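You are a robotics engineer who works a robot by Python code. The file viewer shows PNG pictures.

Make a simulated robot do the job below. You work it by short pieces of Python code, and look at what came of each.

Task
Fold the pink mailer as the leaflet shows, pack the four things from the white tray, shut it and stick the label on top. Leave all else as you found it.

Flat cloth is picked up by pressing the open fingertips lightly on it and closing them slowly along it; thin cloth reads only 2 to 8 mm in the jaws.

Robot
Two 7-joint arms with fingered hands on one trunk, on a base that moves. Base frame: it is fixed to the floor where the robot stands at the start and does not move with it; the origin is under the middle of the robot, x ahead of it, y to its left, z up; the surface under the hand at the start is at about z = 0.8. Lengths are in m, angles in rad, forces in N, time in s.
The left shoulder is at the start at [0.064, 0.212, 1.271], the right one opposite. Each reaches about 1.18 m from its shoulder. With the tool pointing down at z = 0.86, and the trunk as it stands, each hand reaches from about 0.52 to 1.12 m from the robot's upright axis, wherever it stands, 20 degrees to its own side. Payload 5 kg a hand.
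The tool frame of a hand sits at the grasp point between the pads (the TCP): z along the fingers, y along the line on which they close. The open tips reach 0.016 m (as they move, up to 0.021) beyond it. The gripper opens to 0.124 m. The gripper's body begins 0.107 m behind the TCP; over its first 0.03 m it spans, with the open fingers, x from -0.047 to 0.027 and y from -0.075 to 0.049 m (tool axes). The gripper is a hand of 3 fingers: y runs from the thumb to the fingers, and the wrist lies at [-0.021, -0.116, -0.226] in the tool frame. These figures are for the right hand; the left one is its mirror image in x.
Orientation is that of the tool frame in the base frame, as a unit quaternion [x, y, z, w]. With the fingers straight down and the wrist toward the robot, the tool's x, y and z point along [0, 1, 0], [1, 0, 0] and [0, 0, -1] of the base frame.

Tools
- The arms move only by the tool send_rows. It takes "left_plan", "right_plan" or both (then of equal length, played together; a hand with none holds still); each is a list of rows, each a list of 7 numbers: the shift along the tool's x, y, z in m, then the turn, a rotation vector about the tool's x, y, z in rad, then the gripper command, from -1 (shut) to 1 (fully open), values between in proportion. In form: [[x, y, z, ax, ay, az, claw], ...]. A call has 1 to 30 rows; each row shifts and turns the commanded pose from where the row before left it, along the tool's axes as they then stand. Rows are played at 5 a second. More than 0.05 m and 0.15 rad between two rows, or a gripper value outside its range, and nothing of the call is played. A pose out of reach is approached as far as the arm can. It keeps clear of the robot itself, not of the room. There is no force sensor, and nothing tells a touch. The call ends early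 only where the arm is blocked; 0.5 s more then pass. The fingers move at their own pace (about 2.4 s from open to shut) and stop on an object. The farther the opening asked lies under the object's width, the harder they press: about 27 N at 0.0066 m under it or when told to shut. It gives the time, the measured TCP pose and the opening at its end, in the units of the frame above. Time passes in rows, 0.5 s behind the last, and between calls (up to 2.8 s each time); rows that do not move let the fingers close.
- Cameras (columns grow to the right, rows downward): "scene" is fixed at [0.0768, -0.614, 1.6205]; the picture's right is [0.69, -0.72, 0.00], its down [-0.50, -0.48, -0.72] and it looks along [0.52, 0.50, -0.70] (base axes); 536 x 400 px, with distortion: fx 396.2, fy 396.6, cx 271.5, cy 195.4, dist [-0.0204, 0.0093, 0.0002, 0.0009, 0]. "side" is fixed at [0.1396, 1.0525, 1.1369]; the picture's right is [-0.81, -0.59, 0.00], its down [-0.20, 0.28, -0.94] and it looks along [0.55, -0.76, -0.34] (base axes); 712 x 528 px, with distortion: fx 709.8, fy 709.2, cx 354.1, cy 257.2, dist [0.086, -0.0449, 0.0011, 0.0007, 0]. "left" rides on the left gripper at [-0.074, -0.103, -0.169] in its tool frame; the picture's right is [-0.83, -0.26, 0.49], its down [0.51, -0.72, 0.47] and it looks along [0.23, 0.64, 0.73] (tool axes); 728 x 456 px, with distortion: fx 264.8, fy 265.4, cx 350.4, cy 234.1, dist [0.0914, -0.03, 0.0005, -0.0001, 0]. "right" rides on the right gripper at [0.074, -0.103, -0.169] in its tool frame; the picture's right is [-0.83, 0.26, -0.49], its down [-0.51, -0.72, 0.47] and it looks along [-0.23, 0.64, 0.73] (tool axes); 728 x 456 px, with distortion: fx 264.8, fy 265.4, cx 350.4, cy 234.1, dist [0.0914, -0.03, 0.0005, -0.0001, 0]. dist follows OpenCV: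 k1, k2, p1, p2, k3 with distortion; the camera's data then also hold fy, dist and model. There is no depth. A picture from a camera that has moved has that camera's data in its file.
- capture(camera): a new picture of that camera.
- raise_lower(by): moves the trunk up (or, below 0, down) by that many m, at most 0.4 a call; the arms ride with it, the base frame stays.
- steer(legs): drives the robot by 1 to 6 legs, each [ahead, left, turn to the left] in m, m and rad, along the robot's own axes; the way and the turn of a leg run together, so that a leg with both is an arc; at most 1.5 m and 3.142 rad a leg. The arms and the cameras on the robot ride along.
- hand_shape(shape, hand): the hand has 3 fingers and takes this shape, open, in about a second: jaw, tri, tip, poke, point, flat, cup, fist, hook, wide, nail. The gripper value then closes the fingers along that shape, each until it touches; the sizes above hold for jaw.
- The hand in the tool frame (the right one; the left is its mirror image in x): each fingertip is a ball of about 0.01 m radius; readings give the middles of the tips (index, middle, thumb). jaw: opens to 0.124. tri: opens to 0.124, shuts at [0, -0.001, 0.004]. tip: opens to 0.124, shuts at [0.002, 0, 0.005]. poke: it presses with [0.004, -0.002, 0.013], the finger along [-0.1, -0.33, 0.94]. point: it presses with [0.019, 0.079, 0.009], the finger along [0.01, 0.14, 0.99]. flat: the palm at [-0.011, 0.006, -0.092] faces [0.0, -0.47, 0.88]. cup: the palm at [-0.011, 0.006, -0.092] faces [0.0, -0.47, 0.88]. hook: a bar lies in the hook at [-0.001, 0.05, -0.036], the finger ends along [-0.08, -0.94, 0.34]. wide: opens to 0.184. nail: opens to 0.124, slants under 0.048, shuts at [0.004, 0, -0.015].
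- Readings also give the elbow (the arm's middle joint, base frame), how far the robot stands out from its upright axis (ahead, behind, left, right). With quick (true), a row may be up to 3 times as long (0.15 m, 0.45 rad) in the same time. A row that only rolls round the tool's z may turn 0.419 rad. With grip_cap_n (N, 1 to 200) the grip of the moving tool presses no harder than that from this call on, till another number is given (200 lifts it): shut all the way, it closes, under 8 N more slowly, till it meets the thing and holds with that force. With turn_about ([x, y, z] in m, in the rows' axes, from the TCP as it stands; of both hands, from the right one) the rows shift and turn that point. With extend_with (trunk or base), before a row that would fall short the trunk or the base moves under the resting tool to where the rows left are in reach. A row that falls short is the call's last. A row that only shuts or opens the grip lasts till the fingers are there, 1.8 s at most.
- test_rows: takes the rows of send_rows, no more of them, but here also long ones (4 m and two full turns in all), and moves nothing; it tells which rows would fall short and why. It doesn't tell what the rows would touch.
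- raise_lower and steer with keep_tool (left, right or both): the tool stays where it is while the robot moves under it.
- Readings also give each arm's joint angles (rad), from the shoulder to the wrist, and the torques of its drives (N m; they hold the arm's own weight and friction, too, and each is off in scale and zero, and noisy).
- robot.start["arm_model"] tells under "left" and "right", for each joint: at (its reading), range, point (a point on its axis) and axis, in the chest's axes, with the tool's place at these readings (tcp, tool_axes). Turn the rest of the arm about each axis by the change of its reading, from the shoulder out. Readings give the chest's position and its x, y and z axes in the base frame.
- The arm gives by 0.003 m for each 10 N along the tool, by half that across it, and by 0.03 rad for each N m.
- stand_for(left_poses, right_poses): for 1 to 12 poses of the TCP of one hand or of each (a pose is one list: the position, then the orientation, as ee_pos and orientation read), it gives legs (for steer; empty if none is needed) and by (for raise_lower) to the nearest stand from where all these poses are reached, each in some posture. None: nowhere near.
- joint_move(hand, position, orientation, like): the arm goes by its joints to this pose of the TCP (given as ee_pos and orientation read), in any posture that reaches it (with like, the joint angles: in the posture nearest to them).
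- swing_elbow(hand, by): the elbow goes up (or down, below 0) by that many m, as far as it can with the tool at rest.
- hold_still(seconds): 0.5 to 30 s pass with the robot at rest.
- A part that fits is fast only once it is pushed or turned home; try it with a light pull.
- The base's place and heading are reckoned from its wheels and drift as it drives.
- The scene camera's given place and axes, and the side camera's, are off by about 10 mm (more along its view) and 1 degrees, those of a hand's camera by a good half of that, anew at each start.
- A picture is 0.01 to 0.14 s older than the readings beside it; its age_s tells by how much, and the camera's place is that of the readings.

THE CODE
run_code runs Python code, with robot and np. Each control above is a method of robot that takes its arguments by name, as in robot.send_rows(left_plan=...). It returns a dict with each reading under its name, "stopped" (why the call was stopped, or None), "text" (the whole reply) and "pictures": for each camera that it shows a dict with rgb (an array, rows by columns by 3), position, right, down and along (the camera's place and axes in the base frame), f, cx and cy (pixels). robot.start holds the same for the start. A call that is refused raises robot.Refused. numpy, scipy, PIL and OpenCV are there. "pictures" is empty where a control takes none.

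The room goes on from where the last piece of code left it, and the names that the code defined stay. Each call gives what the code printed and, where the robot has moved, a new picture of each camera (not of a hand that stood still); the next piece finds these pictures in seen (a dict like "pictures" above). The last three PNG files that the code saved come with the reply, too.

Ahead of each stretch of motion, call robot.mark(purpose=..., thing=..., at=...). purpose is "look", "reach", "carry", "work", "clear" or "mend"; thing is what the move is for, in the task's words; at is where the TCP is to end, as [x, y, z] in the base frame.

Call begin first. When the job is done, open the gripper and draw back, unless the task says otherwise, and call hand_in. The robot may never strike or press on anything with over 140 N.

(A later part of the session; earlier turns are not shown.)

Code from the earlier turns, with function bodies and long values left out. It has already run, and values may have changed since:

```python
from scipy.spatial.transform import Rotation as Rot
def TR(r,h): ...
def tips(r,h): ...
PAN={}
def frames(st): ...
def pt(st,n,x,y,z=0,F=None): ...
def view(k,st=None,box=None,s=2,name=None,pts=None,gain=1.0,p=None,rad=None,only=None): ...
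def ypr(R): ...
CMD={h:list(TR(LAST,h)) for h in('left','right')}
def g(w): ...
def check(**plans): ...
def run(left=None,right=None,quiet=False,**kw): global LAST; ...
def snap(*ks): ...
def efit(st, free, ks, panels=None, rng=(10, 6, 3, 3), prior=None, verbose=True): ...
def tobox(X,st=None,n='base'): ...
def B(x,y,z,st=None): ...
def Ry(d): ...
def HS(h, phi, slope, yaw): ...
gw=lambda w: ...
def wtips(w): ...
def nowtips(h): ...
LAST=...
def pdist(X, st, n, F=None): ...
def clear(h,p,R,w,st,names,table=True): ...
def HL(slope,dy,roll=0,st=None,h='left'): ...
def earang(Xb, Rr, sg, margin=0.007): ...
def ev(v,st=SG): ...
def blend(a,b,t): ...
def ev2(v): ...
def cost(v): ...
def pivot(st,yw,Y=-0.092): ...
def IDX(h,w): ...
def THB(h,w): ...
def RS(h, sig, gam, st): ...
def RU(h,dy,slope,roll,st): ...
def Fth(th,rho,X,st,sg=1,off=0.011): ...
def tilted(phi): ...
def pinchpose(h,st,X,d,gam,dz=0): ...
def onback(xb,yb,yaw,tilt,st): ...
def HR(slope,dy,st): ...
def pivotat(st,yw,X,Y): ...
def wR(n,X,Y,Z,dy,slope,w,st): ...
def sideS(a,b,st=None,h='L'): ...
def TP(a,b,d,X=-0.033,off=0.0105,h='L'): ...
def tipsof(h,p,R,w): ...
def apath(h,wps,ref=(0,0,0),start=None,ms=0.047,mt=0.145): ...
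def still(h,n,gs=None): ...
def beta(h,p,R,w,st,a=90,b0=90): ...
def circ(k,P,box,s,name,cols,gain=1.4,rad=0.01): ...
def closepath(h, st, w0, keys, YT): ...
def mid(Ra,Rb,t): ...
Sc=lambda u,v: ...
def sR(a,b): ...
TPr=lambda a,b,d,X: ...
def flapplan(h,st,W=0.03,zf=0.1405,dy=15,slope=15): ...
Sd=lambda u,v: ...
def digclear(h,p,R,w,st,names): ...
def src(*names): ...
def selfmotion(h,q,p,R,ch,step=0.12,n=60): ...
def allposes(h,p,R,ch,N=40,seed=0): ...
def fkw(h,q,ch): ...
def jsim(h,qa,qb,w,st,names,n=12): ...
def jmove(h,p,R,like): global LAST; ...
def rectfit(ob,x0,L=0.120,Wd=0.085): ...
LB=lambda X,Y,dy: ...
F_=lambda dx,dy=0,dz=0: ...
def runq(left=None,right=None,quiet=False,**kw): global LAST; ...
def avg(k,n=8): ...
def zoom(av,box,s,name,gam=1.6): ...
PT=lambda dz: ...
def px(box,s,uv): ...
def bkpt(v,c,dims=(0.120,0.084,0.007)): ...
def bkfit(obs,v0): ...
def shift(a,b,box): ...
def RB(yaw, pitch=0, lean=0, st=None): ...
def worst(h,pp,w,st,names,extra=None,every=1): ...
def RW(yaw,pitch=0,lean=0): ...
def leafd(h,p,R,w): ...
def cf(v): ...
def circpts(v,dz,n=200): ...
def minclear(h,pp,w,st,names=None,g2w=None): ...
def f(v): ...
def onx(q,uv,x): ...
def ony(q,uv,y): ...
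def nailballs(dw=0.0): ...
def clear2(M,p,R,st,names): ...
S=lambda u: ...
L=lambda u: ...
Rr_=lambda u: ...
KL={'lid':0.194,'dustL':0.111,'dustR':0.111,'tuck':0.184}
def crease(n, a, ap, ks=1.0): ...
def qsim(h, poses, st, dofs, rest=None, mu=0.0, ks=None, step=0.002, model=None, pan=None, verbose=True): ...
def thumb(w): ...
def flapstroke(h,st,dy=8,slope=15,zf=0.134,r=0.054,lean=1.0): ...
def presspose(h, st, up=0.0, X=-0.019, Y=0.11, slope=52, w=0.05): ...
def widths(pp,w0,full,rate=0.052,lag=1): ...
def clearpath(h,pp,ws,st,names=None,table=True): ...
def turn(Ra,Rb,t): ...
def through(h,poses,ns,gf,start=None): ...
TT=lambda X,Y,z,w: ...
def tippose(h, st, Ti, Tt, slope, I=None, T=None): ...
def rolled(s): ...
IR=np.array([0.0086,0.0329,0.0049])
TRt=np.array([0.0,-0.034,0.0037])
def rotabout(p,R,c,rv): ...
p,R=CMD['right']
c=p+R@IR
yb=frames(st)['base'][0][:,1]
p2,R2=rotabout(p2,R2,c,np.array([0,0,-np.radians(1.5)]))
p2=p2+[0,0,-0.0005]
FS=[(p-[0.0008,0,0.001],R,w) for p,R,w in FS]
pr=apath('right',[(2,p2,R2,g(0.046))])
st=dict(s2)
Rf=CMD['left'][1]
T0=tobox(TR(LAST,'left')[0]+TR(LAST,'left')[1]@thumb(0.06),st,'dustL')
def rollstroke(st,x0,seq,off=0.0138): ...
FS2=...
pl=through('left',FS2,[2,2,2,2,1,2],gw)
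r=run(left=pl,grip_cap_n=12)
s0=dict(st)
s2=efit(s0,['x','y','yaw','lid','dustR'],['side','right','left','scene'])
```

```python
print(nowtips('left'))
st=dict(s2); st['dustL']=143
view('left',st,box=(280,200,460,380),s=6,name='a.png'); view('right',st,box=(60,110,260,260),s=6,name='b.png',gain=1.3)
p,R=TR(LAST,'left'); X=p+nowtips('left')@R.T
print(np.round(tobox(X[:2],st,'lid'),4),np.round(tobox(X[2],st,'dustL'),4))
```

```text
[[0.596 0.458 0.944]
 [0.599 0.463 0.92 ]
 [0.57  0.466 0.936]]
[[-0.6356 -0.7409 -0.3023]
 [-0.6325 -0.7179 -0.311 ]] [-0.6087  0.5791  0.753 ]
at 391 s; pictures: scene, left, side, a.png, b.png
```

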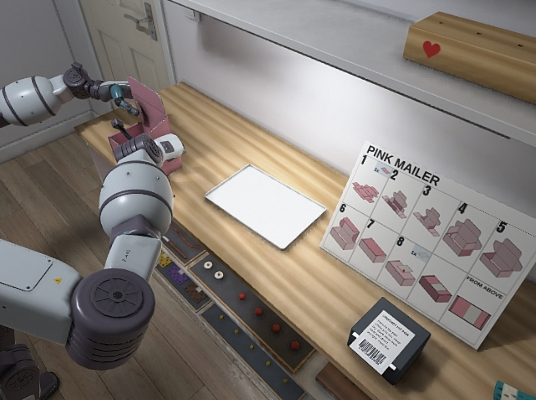

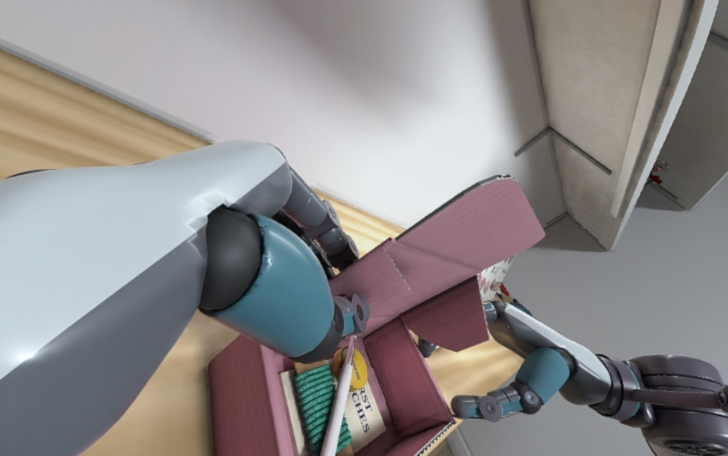

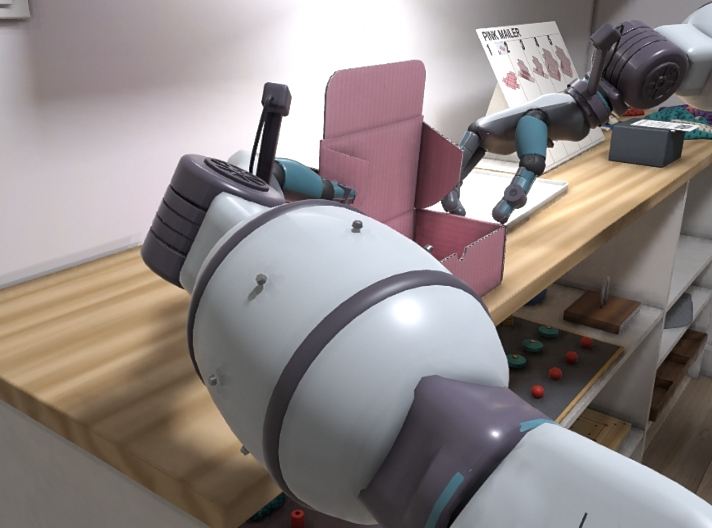

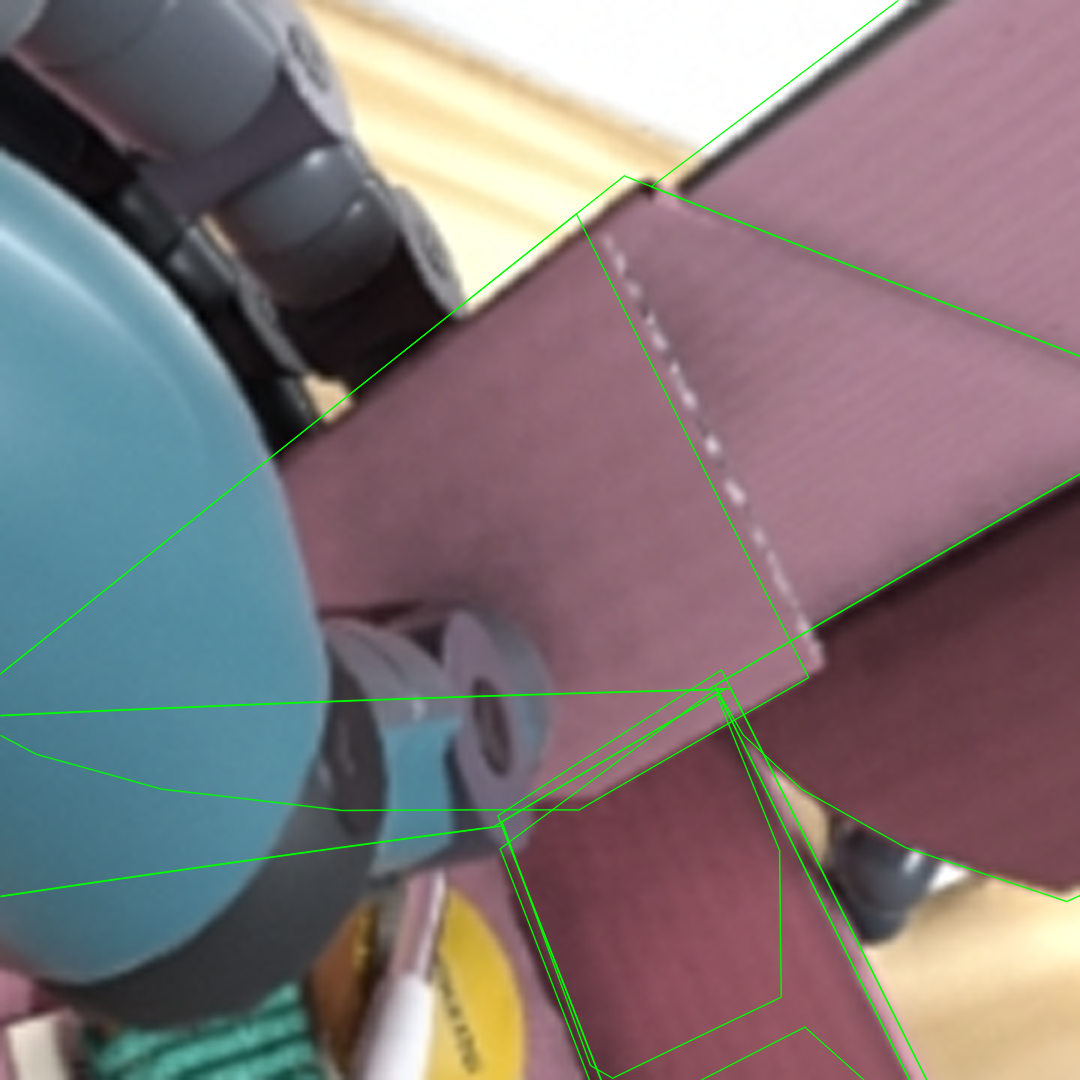

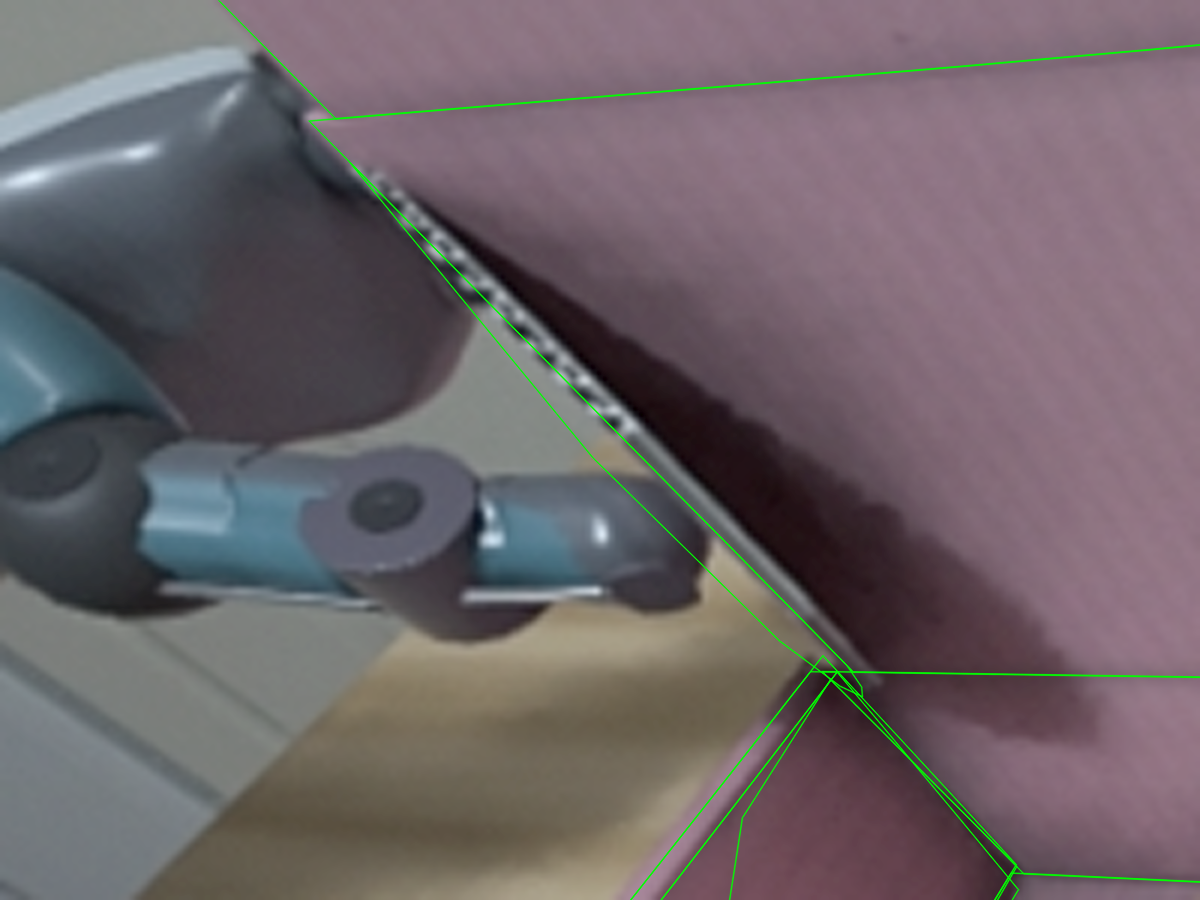

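```python
snap()
s0=dict(st); s0.update(dustL=168,lid=1)
s2=efit(s0,['x','y','yaw','lid','dustR'],['side','right','left','scene'],rng=(5,3,3))
st=dict(s2)
view('left',st,box=(280,200,460,380),s=6,name='a.png'); view('right',st,box=(60,110,260,260),s=6,name='b.png',gain=1.3); view('side',st,box=(290,100,430,240),s=6,name='c.png',gain=1.3)
X=nowtips('left')
print(np.round(tobox(X[:2],st,'lid'),4),np.round(tobox(X[2],st,'dustL'),4))
```

```text
{'x': 0.531, 'y': 0.3934, 'yaw': -0.975, 'lid': 1.7166, 'dustR': 97.9469} n 779 med 0.99 {'si:base': 10, 'si:front': 10, 'si:lid': 8, 'si:tuck': 47, 'si:dustL': 5, 'si:dustR': 24, 'si:sideR': 24, 'si:spineR': 21, 'si:innerR': 4, 'ri:base': 48, 'ri:front': 37, 'ri:lid': 30, 'ri:tuck': 36, 'ri:dustL': 8, 'ri:sideL': 31, 'ri:spineL': 20, 'ri:efR': 1, 'ri:dustR': 17, 'ri:sideR': 15, 'le:front': 10, 'le:lid': 9, 'le:tuck': 43, 'le:dustL': 6, 'le:sideL': 2, 'le:efR': 1, 'le:dustR': 22, 'le:sideR': 14, 'le:spineR': 23, 'le:innerR': 4, 'sc:base': 6, 'sc:front': 9, 'sc:back': 5, 'sc:lid': 28, 'sc:tuck': 43, 'sc:ebL': 3, 'sc:efL': 14, 'sc:dustL': 23, 'sc:sideL': 27, 'sc:spineL': 35, 'sc:innerL': 21, 'sc:ebR': 9, 'sc:dustR': 10, 'sc:sideR': 12, 'sc:innerR': 4}
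[[ 0.2039  0.0657 -0.009 ]
 [ 0.1797  0.0707 -0.0104]] [ 0.1975  0.1239 -0.0123]
at 391 s; pictures: scene, side, a.png, b.png, c.png
```

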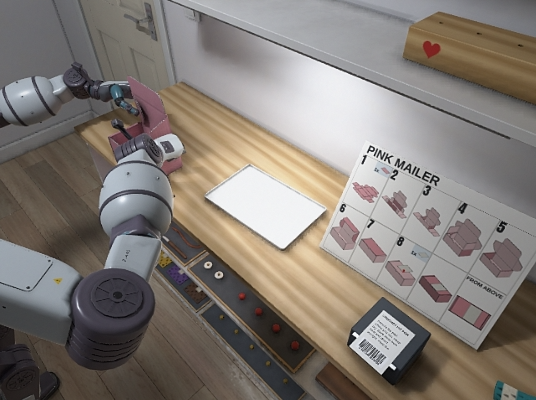

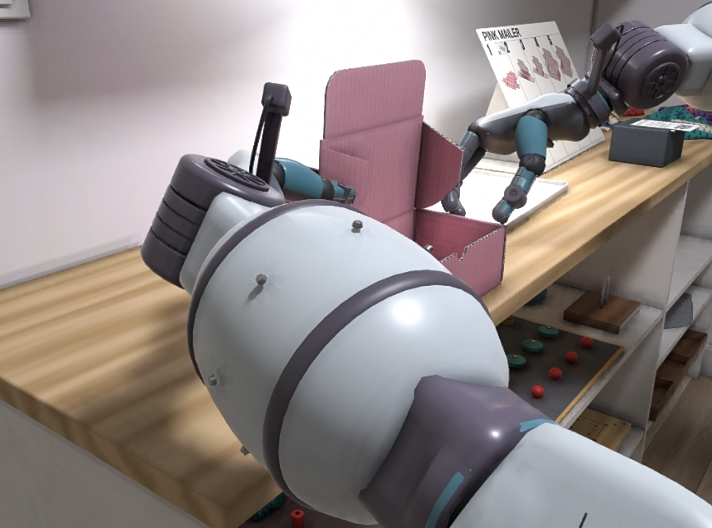

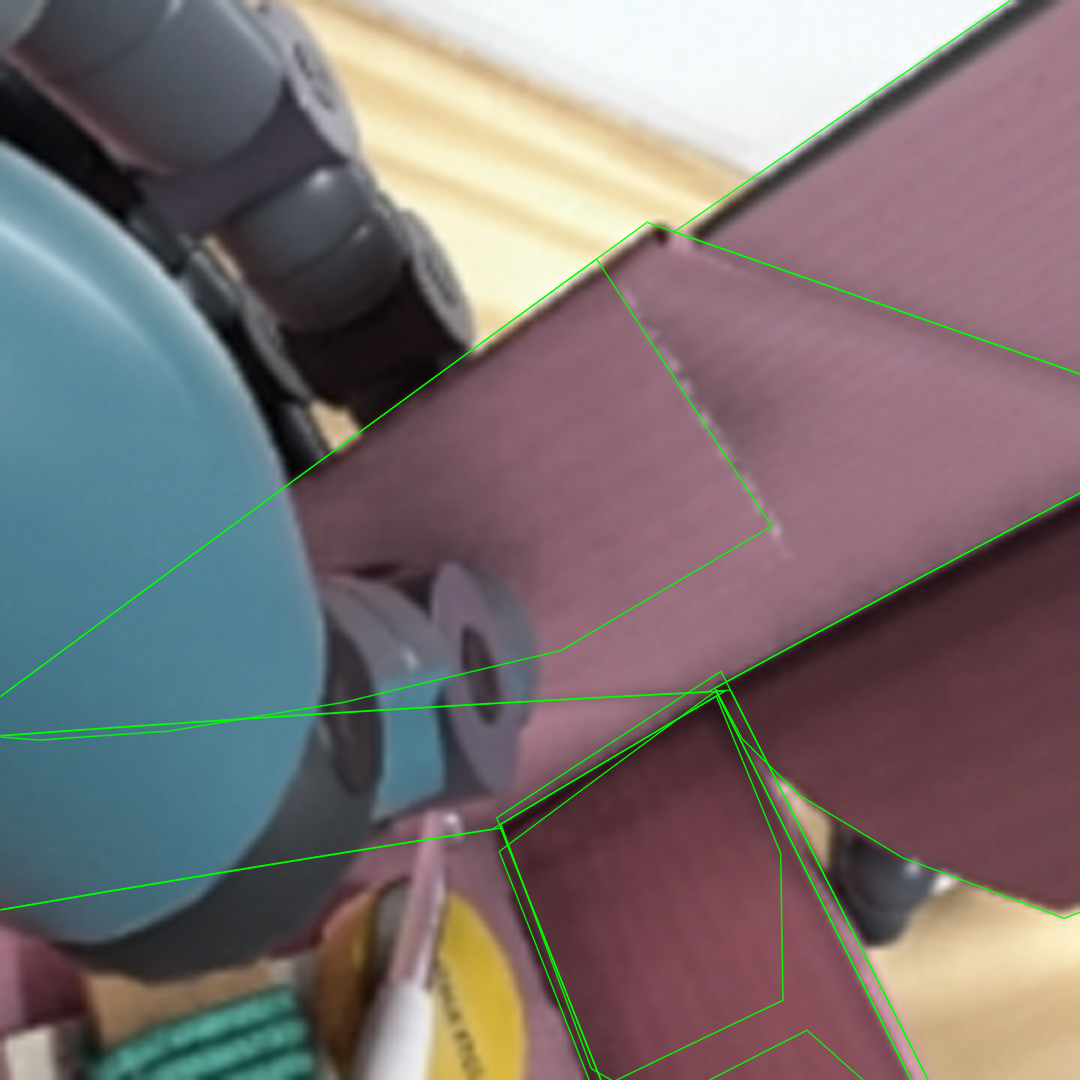

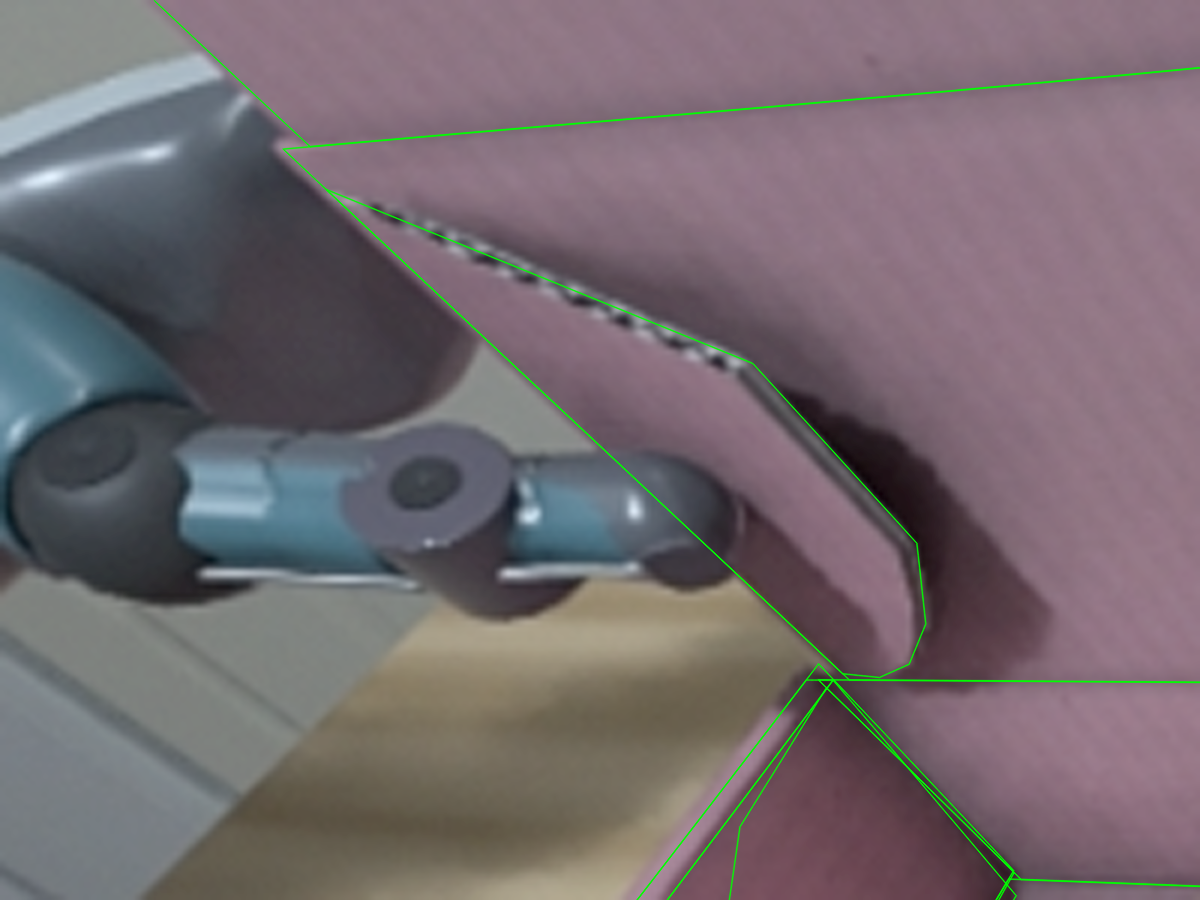

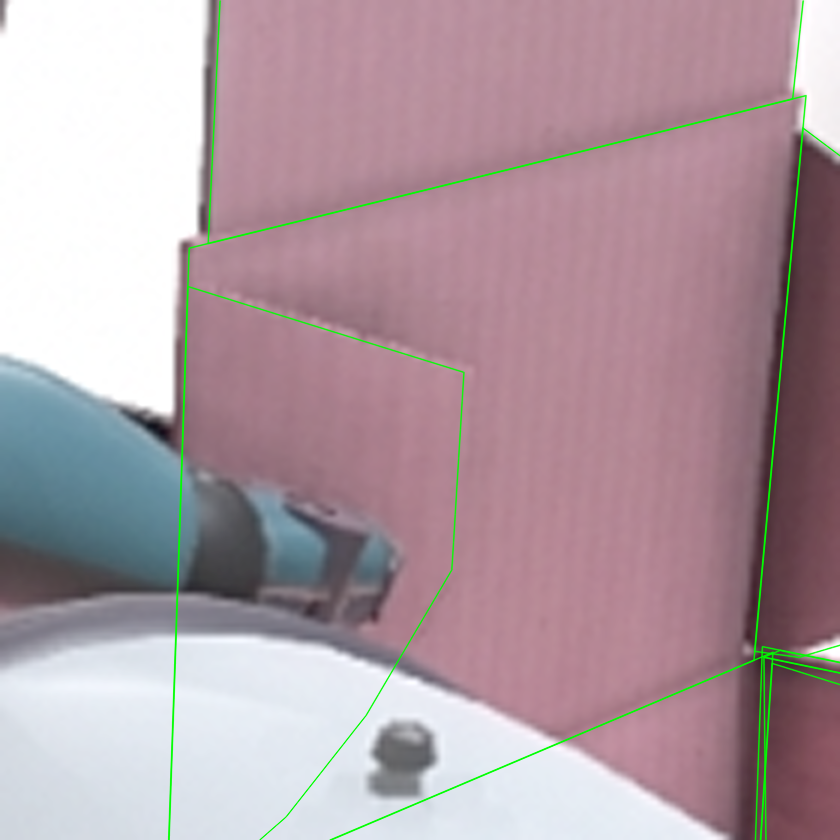

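```python
st['dustL']=167
view('side',st,box=(310,45,440,150),s=9,name='a.png')
view('left',st,box=(370,150,570,300),s=6,name='b.png')
view('right',None,box=(170,230,370,360),s=7,name='c.png',gain=1.4)
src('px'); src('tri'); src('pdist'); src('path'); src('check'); print(KL)
```

```text
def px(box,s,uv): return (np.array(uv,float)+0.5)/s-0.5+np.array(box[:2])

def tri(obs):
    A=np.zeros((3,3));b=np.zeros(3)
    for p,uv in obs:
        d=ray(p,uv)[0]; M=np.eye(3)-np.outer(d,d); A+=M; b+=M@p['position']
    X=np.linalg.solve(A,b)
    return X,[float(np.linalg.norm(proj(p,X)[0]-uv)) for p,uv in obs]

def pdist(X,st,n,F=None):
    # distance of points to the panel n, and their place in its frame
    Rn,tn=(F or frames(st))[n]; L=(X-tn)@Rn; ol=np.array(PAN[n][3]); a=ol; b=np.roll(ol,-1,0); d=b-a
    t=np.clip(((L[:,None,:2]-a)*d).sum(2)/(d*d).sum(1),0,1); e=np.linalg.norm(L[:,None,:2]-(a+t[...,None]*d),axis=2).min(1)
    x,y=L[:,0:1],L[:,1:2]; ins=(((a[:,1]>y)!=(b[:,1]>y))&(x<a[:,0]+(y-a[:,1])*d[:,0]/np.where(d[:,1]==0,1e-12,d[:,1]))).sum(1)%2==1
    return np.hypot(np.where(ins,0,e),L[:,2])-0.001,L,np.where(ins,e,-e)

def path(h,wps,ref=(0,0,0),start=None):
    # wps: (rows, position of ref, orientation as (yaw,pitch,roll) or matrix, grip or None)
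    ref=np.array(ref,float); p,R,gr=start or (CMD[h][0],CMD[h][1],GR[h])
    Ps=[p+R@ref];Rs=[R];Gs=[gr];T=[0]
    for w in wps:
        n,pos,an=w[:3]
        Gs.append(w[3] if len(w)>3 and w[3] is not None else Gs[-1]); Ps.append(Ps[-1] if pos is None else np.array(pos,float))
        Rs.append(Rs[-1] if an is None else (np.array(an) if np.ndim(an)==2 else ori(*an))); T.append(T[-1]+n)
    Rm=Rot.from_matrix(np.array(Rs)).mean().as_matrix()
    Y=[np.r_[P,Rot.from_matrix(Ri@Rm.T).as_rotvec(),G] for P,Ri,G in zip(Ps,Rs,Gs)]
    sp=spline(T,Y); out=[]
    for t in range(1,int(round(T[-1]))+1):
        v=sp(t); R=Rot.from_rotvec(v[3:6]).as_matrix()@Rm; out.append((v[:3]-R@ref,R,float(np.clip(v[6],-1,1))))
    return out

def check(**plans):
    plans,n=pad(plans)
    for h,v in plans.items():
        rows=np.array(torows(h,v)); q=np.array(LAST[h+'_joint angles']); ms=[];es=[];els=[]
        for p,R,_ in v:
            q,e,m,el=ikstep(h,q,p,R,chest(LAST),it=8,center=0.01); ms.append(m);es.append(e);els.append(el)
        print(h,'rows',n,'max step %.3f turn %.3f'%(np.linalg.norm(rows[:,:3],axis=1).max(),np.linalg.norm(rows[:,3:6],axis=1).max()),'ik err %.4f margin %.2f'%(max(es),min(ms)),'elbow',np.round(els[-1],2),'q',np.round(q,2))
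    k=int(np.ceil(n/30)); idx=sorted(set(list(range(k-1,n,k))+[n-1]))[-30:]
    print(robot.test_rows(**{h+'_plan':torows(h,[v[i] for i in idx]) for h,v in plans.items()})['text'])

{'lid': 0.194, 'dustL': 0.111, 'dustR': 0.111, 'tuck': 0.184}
at 391 s; pictures: a.png, b.png, c.png
```

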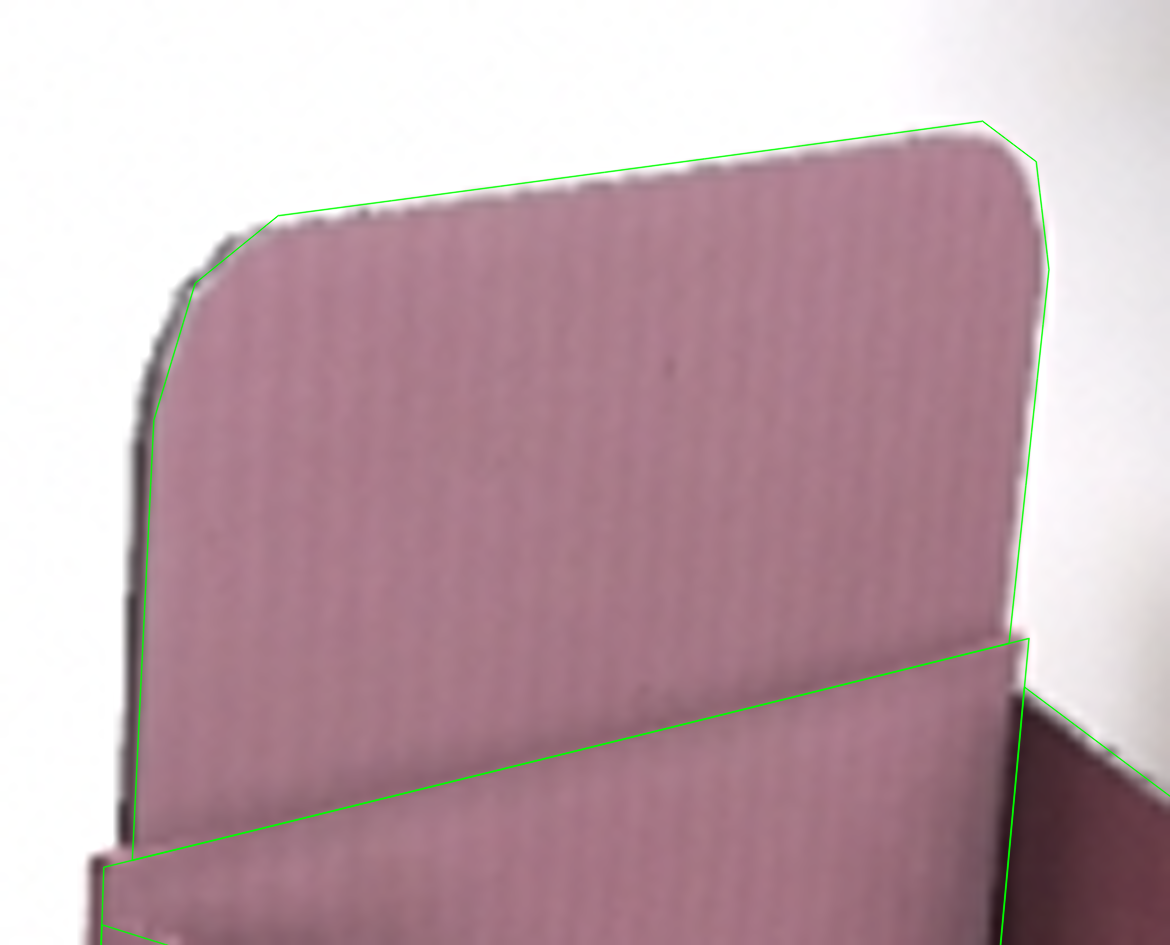

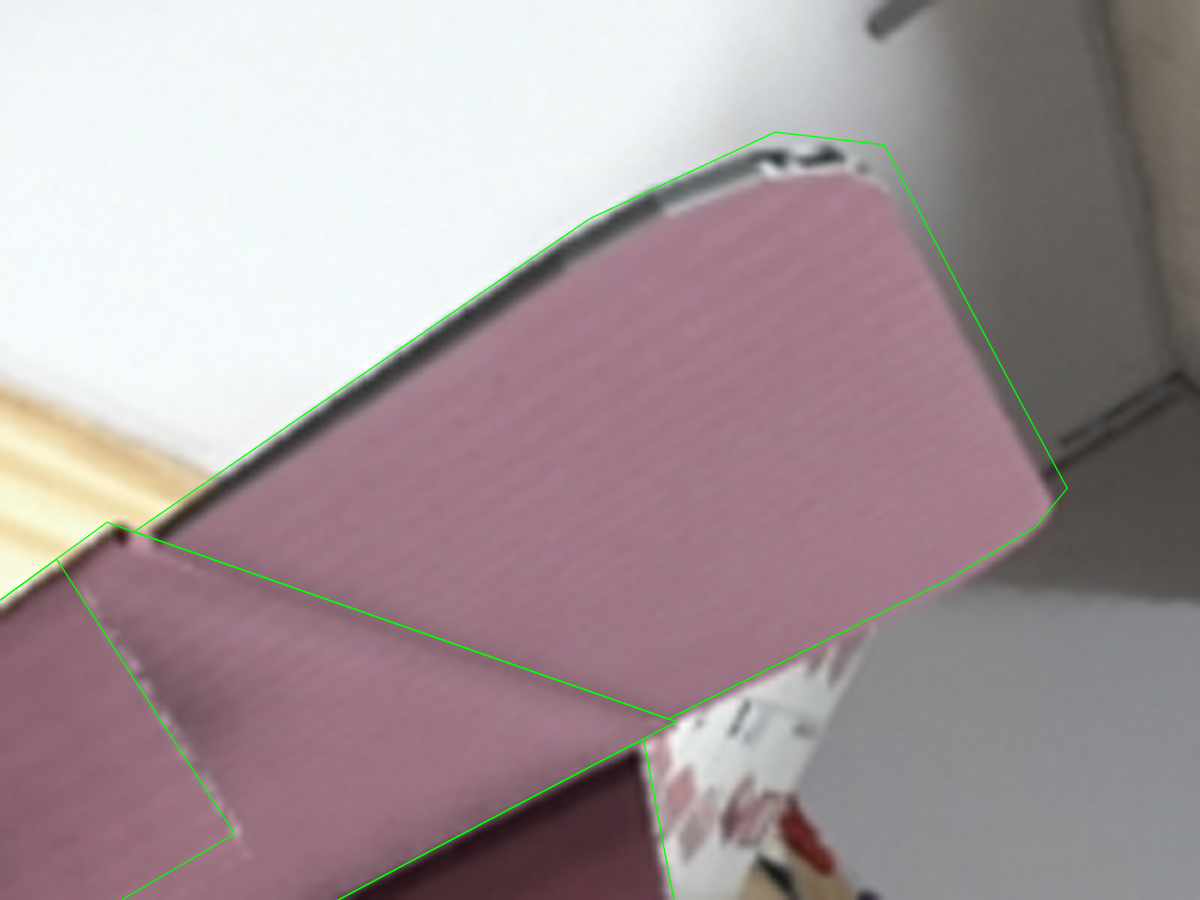

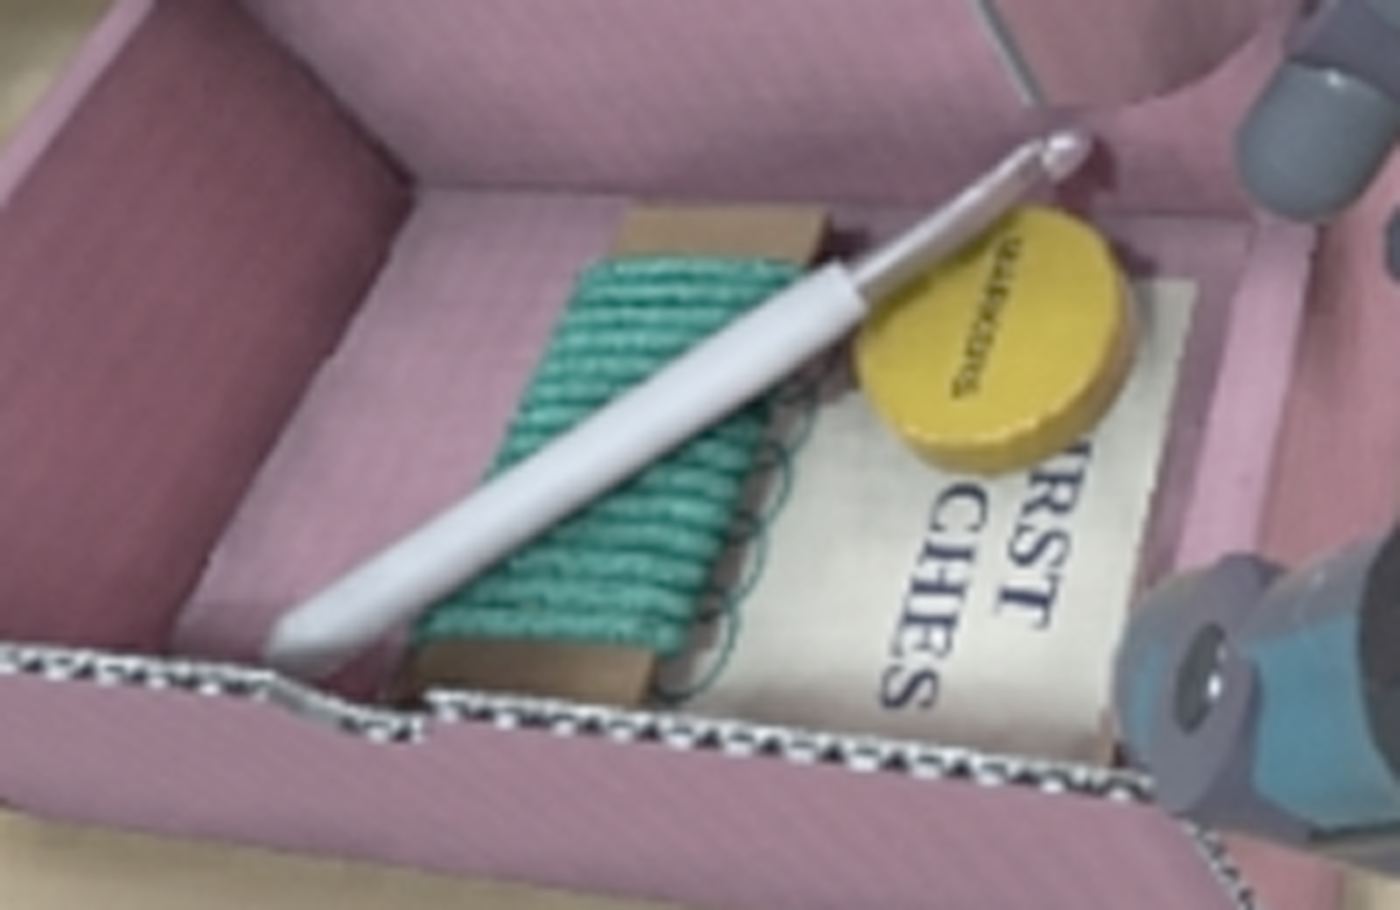

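```python
PAN['tuck']=(PAN['tuck'][0],PAN['tuck'][1],PAN['tuck'][2],[(0.2545,0.092),(0.3005,0.092),(0.3145,0.086),(0.3205,0.072),(0.3205,-0.072),(0.3145,-0.086),(0.3005,-0.092),(0.2545,-0.092)])
def tuckpose(st,beta,phi,r=0.047,Y=0.035,s=50,lead=0):
    q=dict(st); q['lid']=beta; q['tuck']=phi; Rt,tt=frames(q)['tuck']
    z=np.array([-np.sin(np.radians(s)),-np.cos(np.radians(s)),0]); y=np.array([0,0,-1.]); Rl=np.array([np.cross(y,z),y,z]).T
    Rl=Rot.from_rotvec(np.radians(lead)*np.array([0,-1.,0])).as_matrix()@Rl
    R=Rt@Rl; return Rt@np.array([0.2545+r,Y,0])+tt-R@np.array([0,0,0.004]),R,q
sf=dict(st); sf.update(dustL=100,lid=0,tuck=0.5)
p0,R0,_=tuckpose(sf,0,0.5)
print(p0,ypr(R0),'wrist',p0+R0@[0.021,-0.116,-0.226])
Rf=CMD['left'][1]
def thp(T,R,w): return B(*T,st)-R@thumb(w)
Rb=HS('left',90,32,st['yaw']-3)
wp=[(3,thp((0.026,0.097,0.137),Rf,0.032),Rf,gw(0.032)),
    (2,thp((0.028,0.120,0.165),turn(Rf,Rb,0.4),0.036),turn(Rf,Rb,0.4),gw(0.036)),
    (3,B(0.057,0.105,0.245,st),Rb,gw(0.034)),
    (4,p0,R0,gw(0.026))]
pl=apath('left',wp)
ws=[(q[2]+1)/2*0.184 for q in pl]
print(clearpath('left',pl,ws,sf,['lid','tuck','dustL','sideL']))
fold=[]
for phi,be,lead in [(10,1,6),(25,2,5),(45,3,0),(65,3,-4),(85,3,-8),(102,3,-12)]:
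    p,R,q=tuckpose(sf,be,phi,lead=lead); fold.append((p,R,q))
    print(phi,np.round(p,3),np.round(ypr(R)),'wrist',np.round(p+R@[0.021,-0.116,-0.226],3),clear('left',p,R,0.003,q,['lid','tuck','dustL','sideL','front']))
pf=apath('left',[(n,p,R,-1) for n,(p,R,q) in zip([2,2,3,2,2,2],fold)],start=(p0,R0,-1))
check(left=pl+pf)
```

```text
[0.58500539 0.43009197 1.04417517] [ -2.92401746   3.03292036 -39.96045963] wrist [0.46539065 0.59350801 1.19896702]
['dustL/t2 -11', 'dustL/t2 -11', 'dustL/t2 -6', 'dustL/t2 8', 'dustL/t2 17', 'dustL/t2 18', 'tuck/i2 20', 'tuck/t2 16', 'tuck/t2 13', 'tuck/t2 13', 'tuck/t2 13', 'tuck/i2 12']
10 [0.574 0.43  1.043] [-16.  24. -37.] wrist [0.415 0.594 1.156] {'lid': (0.0283, 'm2'), 'tuck': (-0.0001, 'i2'), 'dustL': (0.057, 'm2'), 'sideL': (0.1593, 'm2'), 'front': (0.175, 't2'), 'table': (0.2226, 'm2')}
25 [0.559 0.431 1.038] [-26.  41. -32.] wrist [0.376 0.595 1.106] {'lid': (0.028, 'm2'), 'tuck': (0.0, 'i2'), 'dustL': (0.0569, 'm2'), 'sideL': (0.1586, 'm2'), 'front': (0.1606, 't1'), 'table': (0.2177, 't2')}
45 [0.543 0.431 1.026] [-34.  57. -24.] wrist [0.349 0.595 1.04 ] {'lid': (0.0267, 'm2'), 'tuck': (0.0005, 'i2'), 'dustL': (0.0548, 'm2'), 'sideL': (0.1412, 't1'), 'front': (0.137, 't1'), 'table': (0.2041, 't2')}
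65 [0.534 0.431 1.011] [-38.  71. -15.] wrist [0.344 0.596 0.971] {'lid': (0.0258, 'm2'), 'tuck': (-0.0003, 'm2'), 'dustL': (0.0374, 't1'), 'sideL': (0.1118, 't0'), 'front': (0.1072, 't0'), 'table': (0.145, 'wrist')}
85 [0.531 0.431 0.994] [-41.  84.  -5.] wrist [0.359 0.595 0.902] {'lid': (0.0248, 'm2'), 'tuck': (-0.0011, 'm2'), 'dustL': (0.0208, 't1'), 'sideL': (0.0769, 'wrist'), 'front': (0.076, 't0'), 'table': (0.0804, 'wrist')}
102 [0.533 0.431 0.98 ] [-41.  94.   3.] wrist [0.386 0.595 0.851] {'lid': (0.024, 'm2'), 'tuck': (-0.002, 'm2'), 'dustL': (0.0137, 't1'), 'sideL': (0.0435, 'wrist'), 'front': (0.0463, 't0'), 'table': (0.025, 'wrist')}
left rows 27 max step 0.034 turn 0.143 ik err 0.0000 margin 0.41 elbow [-0.03  0.73  0.83] q [ 0.53  0.39 -0.31  1.71 -0.1   0.7   0.61]
every row is in reach
left fingertips at the last pose, as now bent (base frame): [[0.528, 0.423, 0.994], [0.545, 0.44, 0.997], [0.535, 0.43, 0.967]]
at 391 s; pictures: scene, side
```

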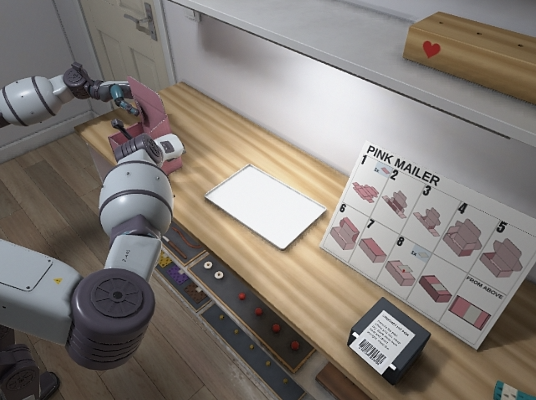

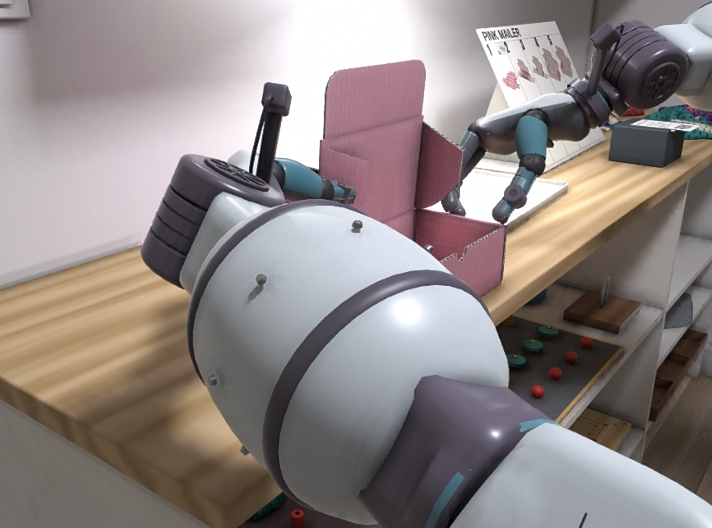

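```python
p0,R0,_=tuckpose(sf,0,0.5,Y=0.025)
print(np.round(tobox(CMD['left'][0]+Rf@thumb(0.01),st),4))
wp=[(2,thp((0.029,0.079,0.135),Rf,0.028),Rf,gw(0.028)),
    (2,thp((0.024,0.103,0.139),Rf,0.038),Rf,gw(0.038)),
    (2,thp((0.028,0.121,0.168),turn(Rf,Rb,0.4),0.038),turn(Rf,Rb,0.4),gw(0.038)),
    (3,B(0.058,0.102,0.246,st),Rb,gw(0.032)),
    (4,p0,R0,gw(0.02))]
pl=apath('left',wp)
ws=[(q[2]+1)/2*0.184 for q in pl]
print(clearpath('left',pl,ws,sf,['lid','tuck','dustL','sideL']))
robot.mark(purpose='reach',thing='mailer: tuck flap',at=list(map(float,p0)))
r=run(left=pl)
snap()
s2=efit(sf,['x','y','yaw','lid','tuck','dustL','dustR'],['side','right','left','scene'])
view('side',s2,box=(220,20,620,380),s=3,name='a.png'); view('right',s2,box=(0,0,480,420),s=2.5,name='b.png'); view('left',s2,s=2,name='c.png')
```

```text
[0.0345 0.0716 0.1339]
['dustL/t2 -10', 'dustL/t2 -10', 'dustL/t2 -9', 'dustL/t2 1', 'dustL/t2 12', 'dustL/t2 18', 'dustL/t2 19', 'tuck/t2 19', 'tuck/t2 13', 'tuck/t2 10', 'tuck/t2 10', 'tuck/t2 10', 'tuck/i2 9']
t 394.0 chest [-0.1346, 0.3462, 1.279]
left wide pos [0.5853 0.4206 1.0439] ypr [ -2.7   3.1 -39.8] dev mm [ 0.5  0.5 -0.3] deg [ 0.15 -0.03  0.2 ] w 0.0189
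   tips [[-0.0074, 0.0196, 0.0052], [0.0161, 0.0204, 0.0051], [-0.0001, -0.0207, 0.0043]] world [[0.6047, 0.4113, 1.0455], [0.6064, 0.4294, 1.0305], [0.5647, 0.418, 1.0398]]
   q [1.244, 0.768, -0.738, 1.923, 0.998, -1.026, 1.079] tau [35.08, 15.45, 16.28, 8.07, 0.07, 1.83, 0.02] elbow [0.1696, 0.8728, 1.0462]
right jaw pos [0.511  0.277  0.8878] ypr [-8.1 -4.7 41.7] dev mm [2.4 0.  7.7] deg [0.55 0.57 0.03] w 0.0461
   tips [[0.0086, 0.0333, 0.0043], [-0.0163, 0.0328, 0.0051], [0.0006, -0.0338, 0.0041]] world [[0.5451, 0.2833, 0.8883], [0.542, 0.2655, 0.8712], [0.4775, 0.2831, 0.8872]]
   q [1.288, 0.941, -1.206, 2.009, 0.724, -0.712, 1.545] tau [18.71, 8.32, 2.62, 5.29, -0.25, -0.73, -1.67] elbow [0.1229, -0.2306, 1.0826]
{'x': 0.5303, 'y': 0.393, 'yaw': -1.1396, 'lid': -2.0507, 'tuck': 1.17, 'dustL': 87.0167, 'dustR': 96.8009} n 558 med 0.79 {'si:back': 1, 'si:lid': 3, 'si:tuck': 1, 'si:dustL': 1, 'ri:base': 47, 'ri:front': 38, 'ri:lid': 20, 'ri:tuck': 26, 'ri:dustL': 26, 'ri:sideL': 28, 'ri:spineL': 16, 'ri:ebR': 1, 'ri:dustR': 18, 'ri:sideR': 13, 'ri:spineR': 1, 'le:lid': 3, 'le:tuck': 29, 'le:dustL': 11, 'le:sideL': 11, 'le:spineL': 8, 'le:dustR': 16, 'le:sideR': 9, 'le:spineR': 8, 'sc:base': 8, 'sc:front': 8, 'sc:back': 5, 'sc:lid': 15, 'sc:tuck': 44, 'sc:ebL': 3, 'sc:efL': 13, 'sc:dustL': 23, 'sc:sideL': 22, 'sc:spineL': 24, 'sc:innerL': 15, 'sc:ebR': 12, 'sc:dustR': 10, 'sc:sideR': 12, 'sc:innerR': 9}
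at 394 s; pictures: scene, left, side, a.png, b.png, c.png
```

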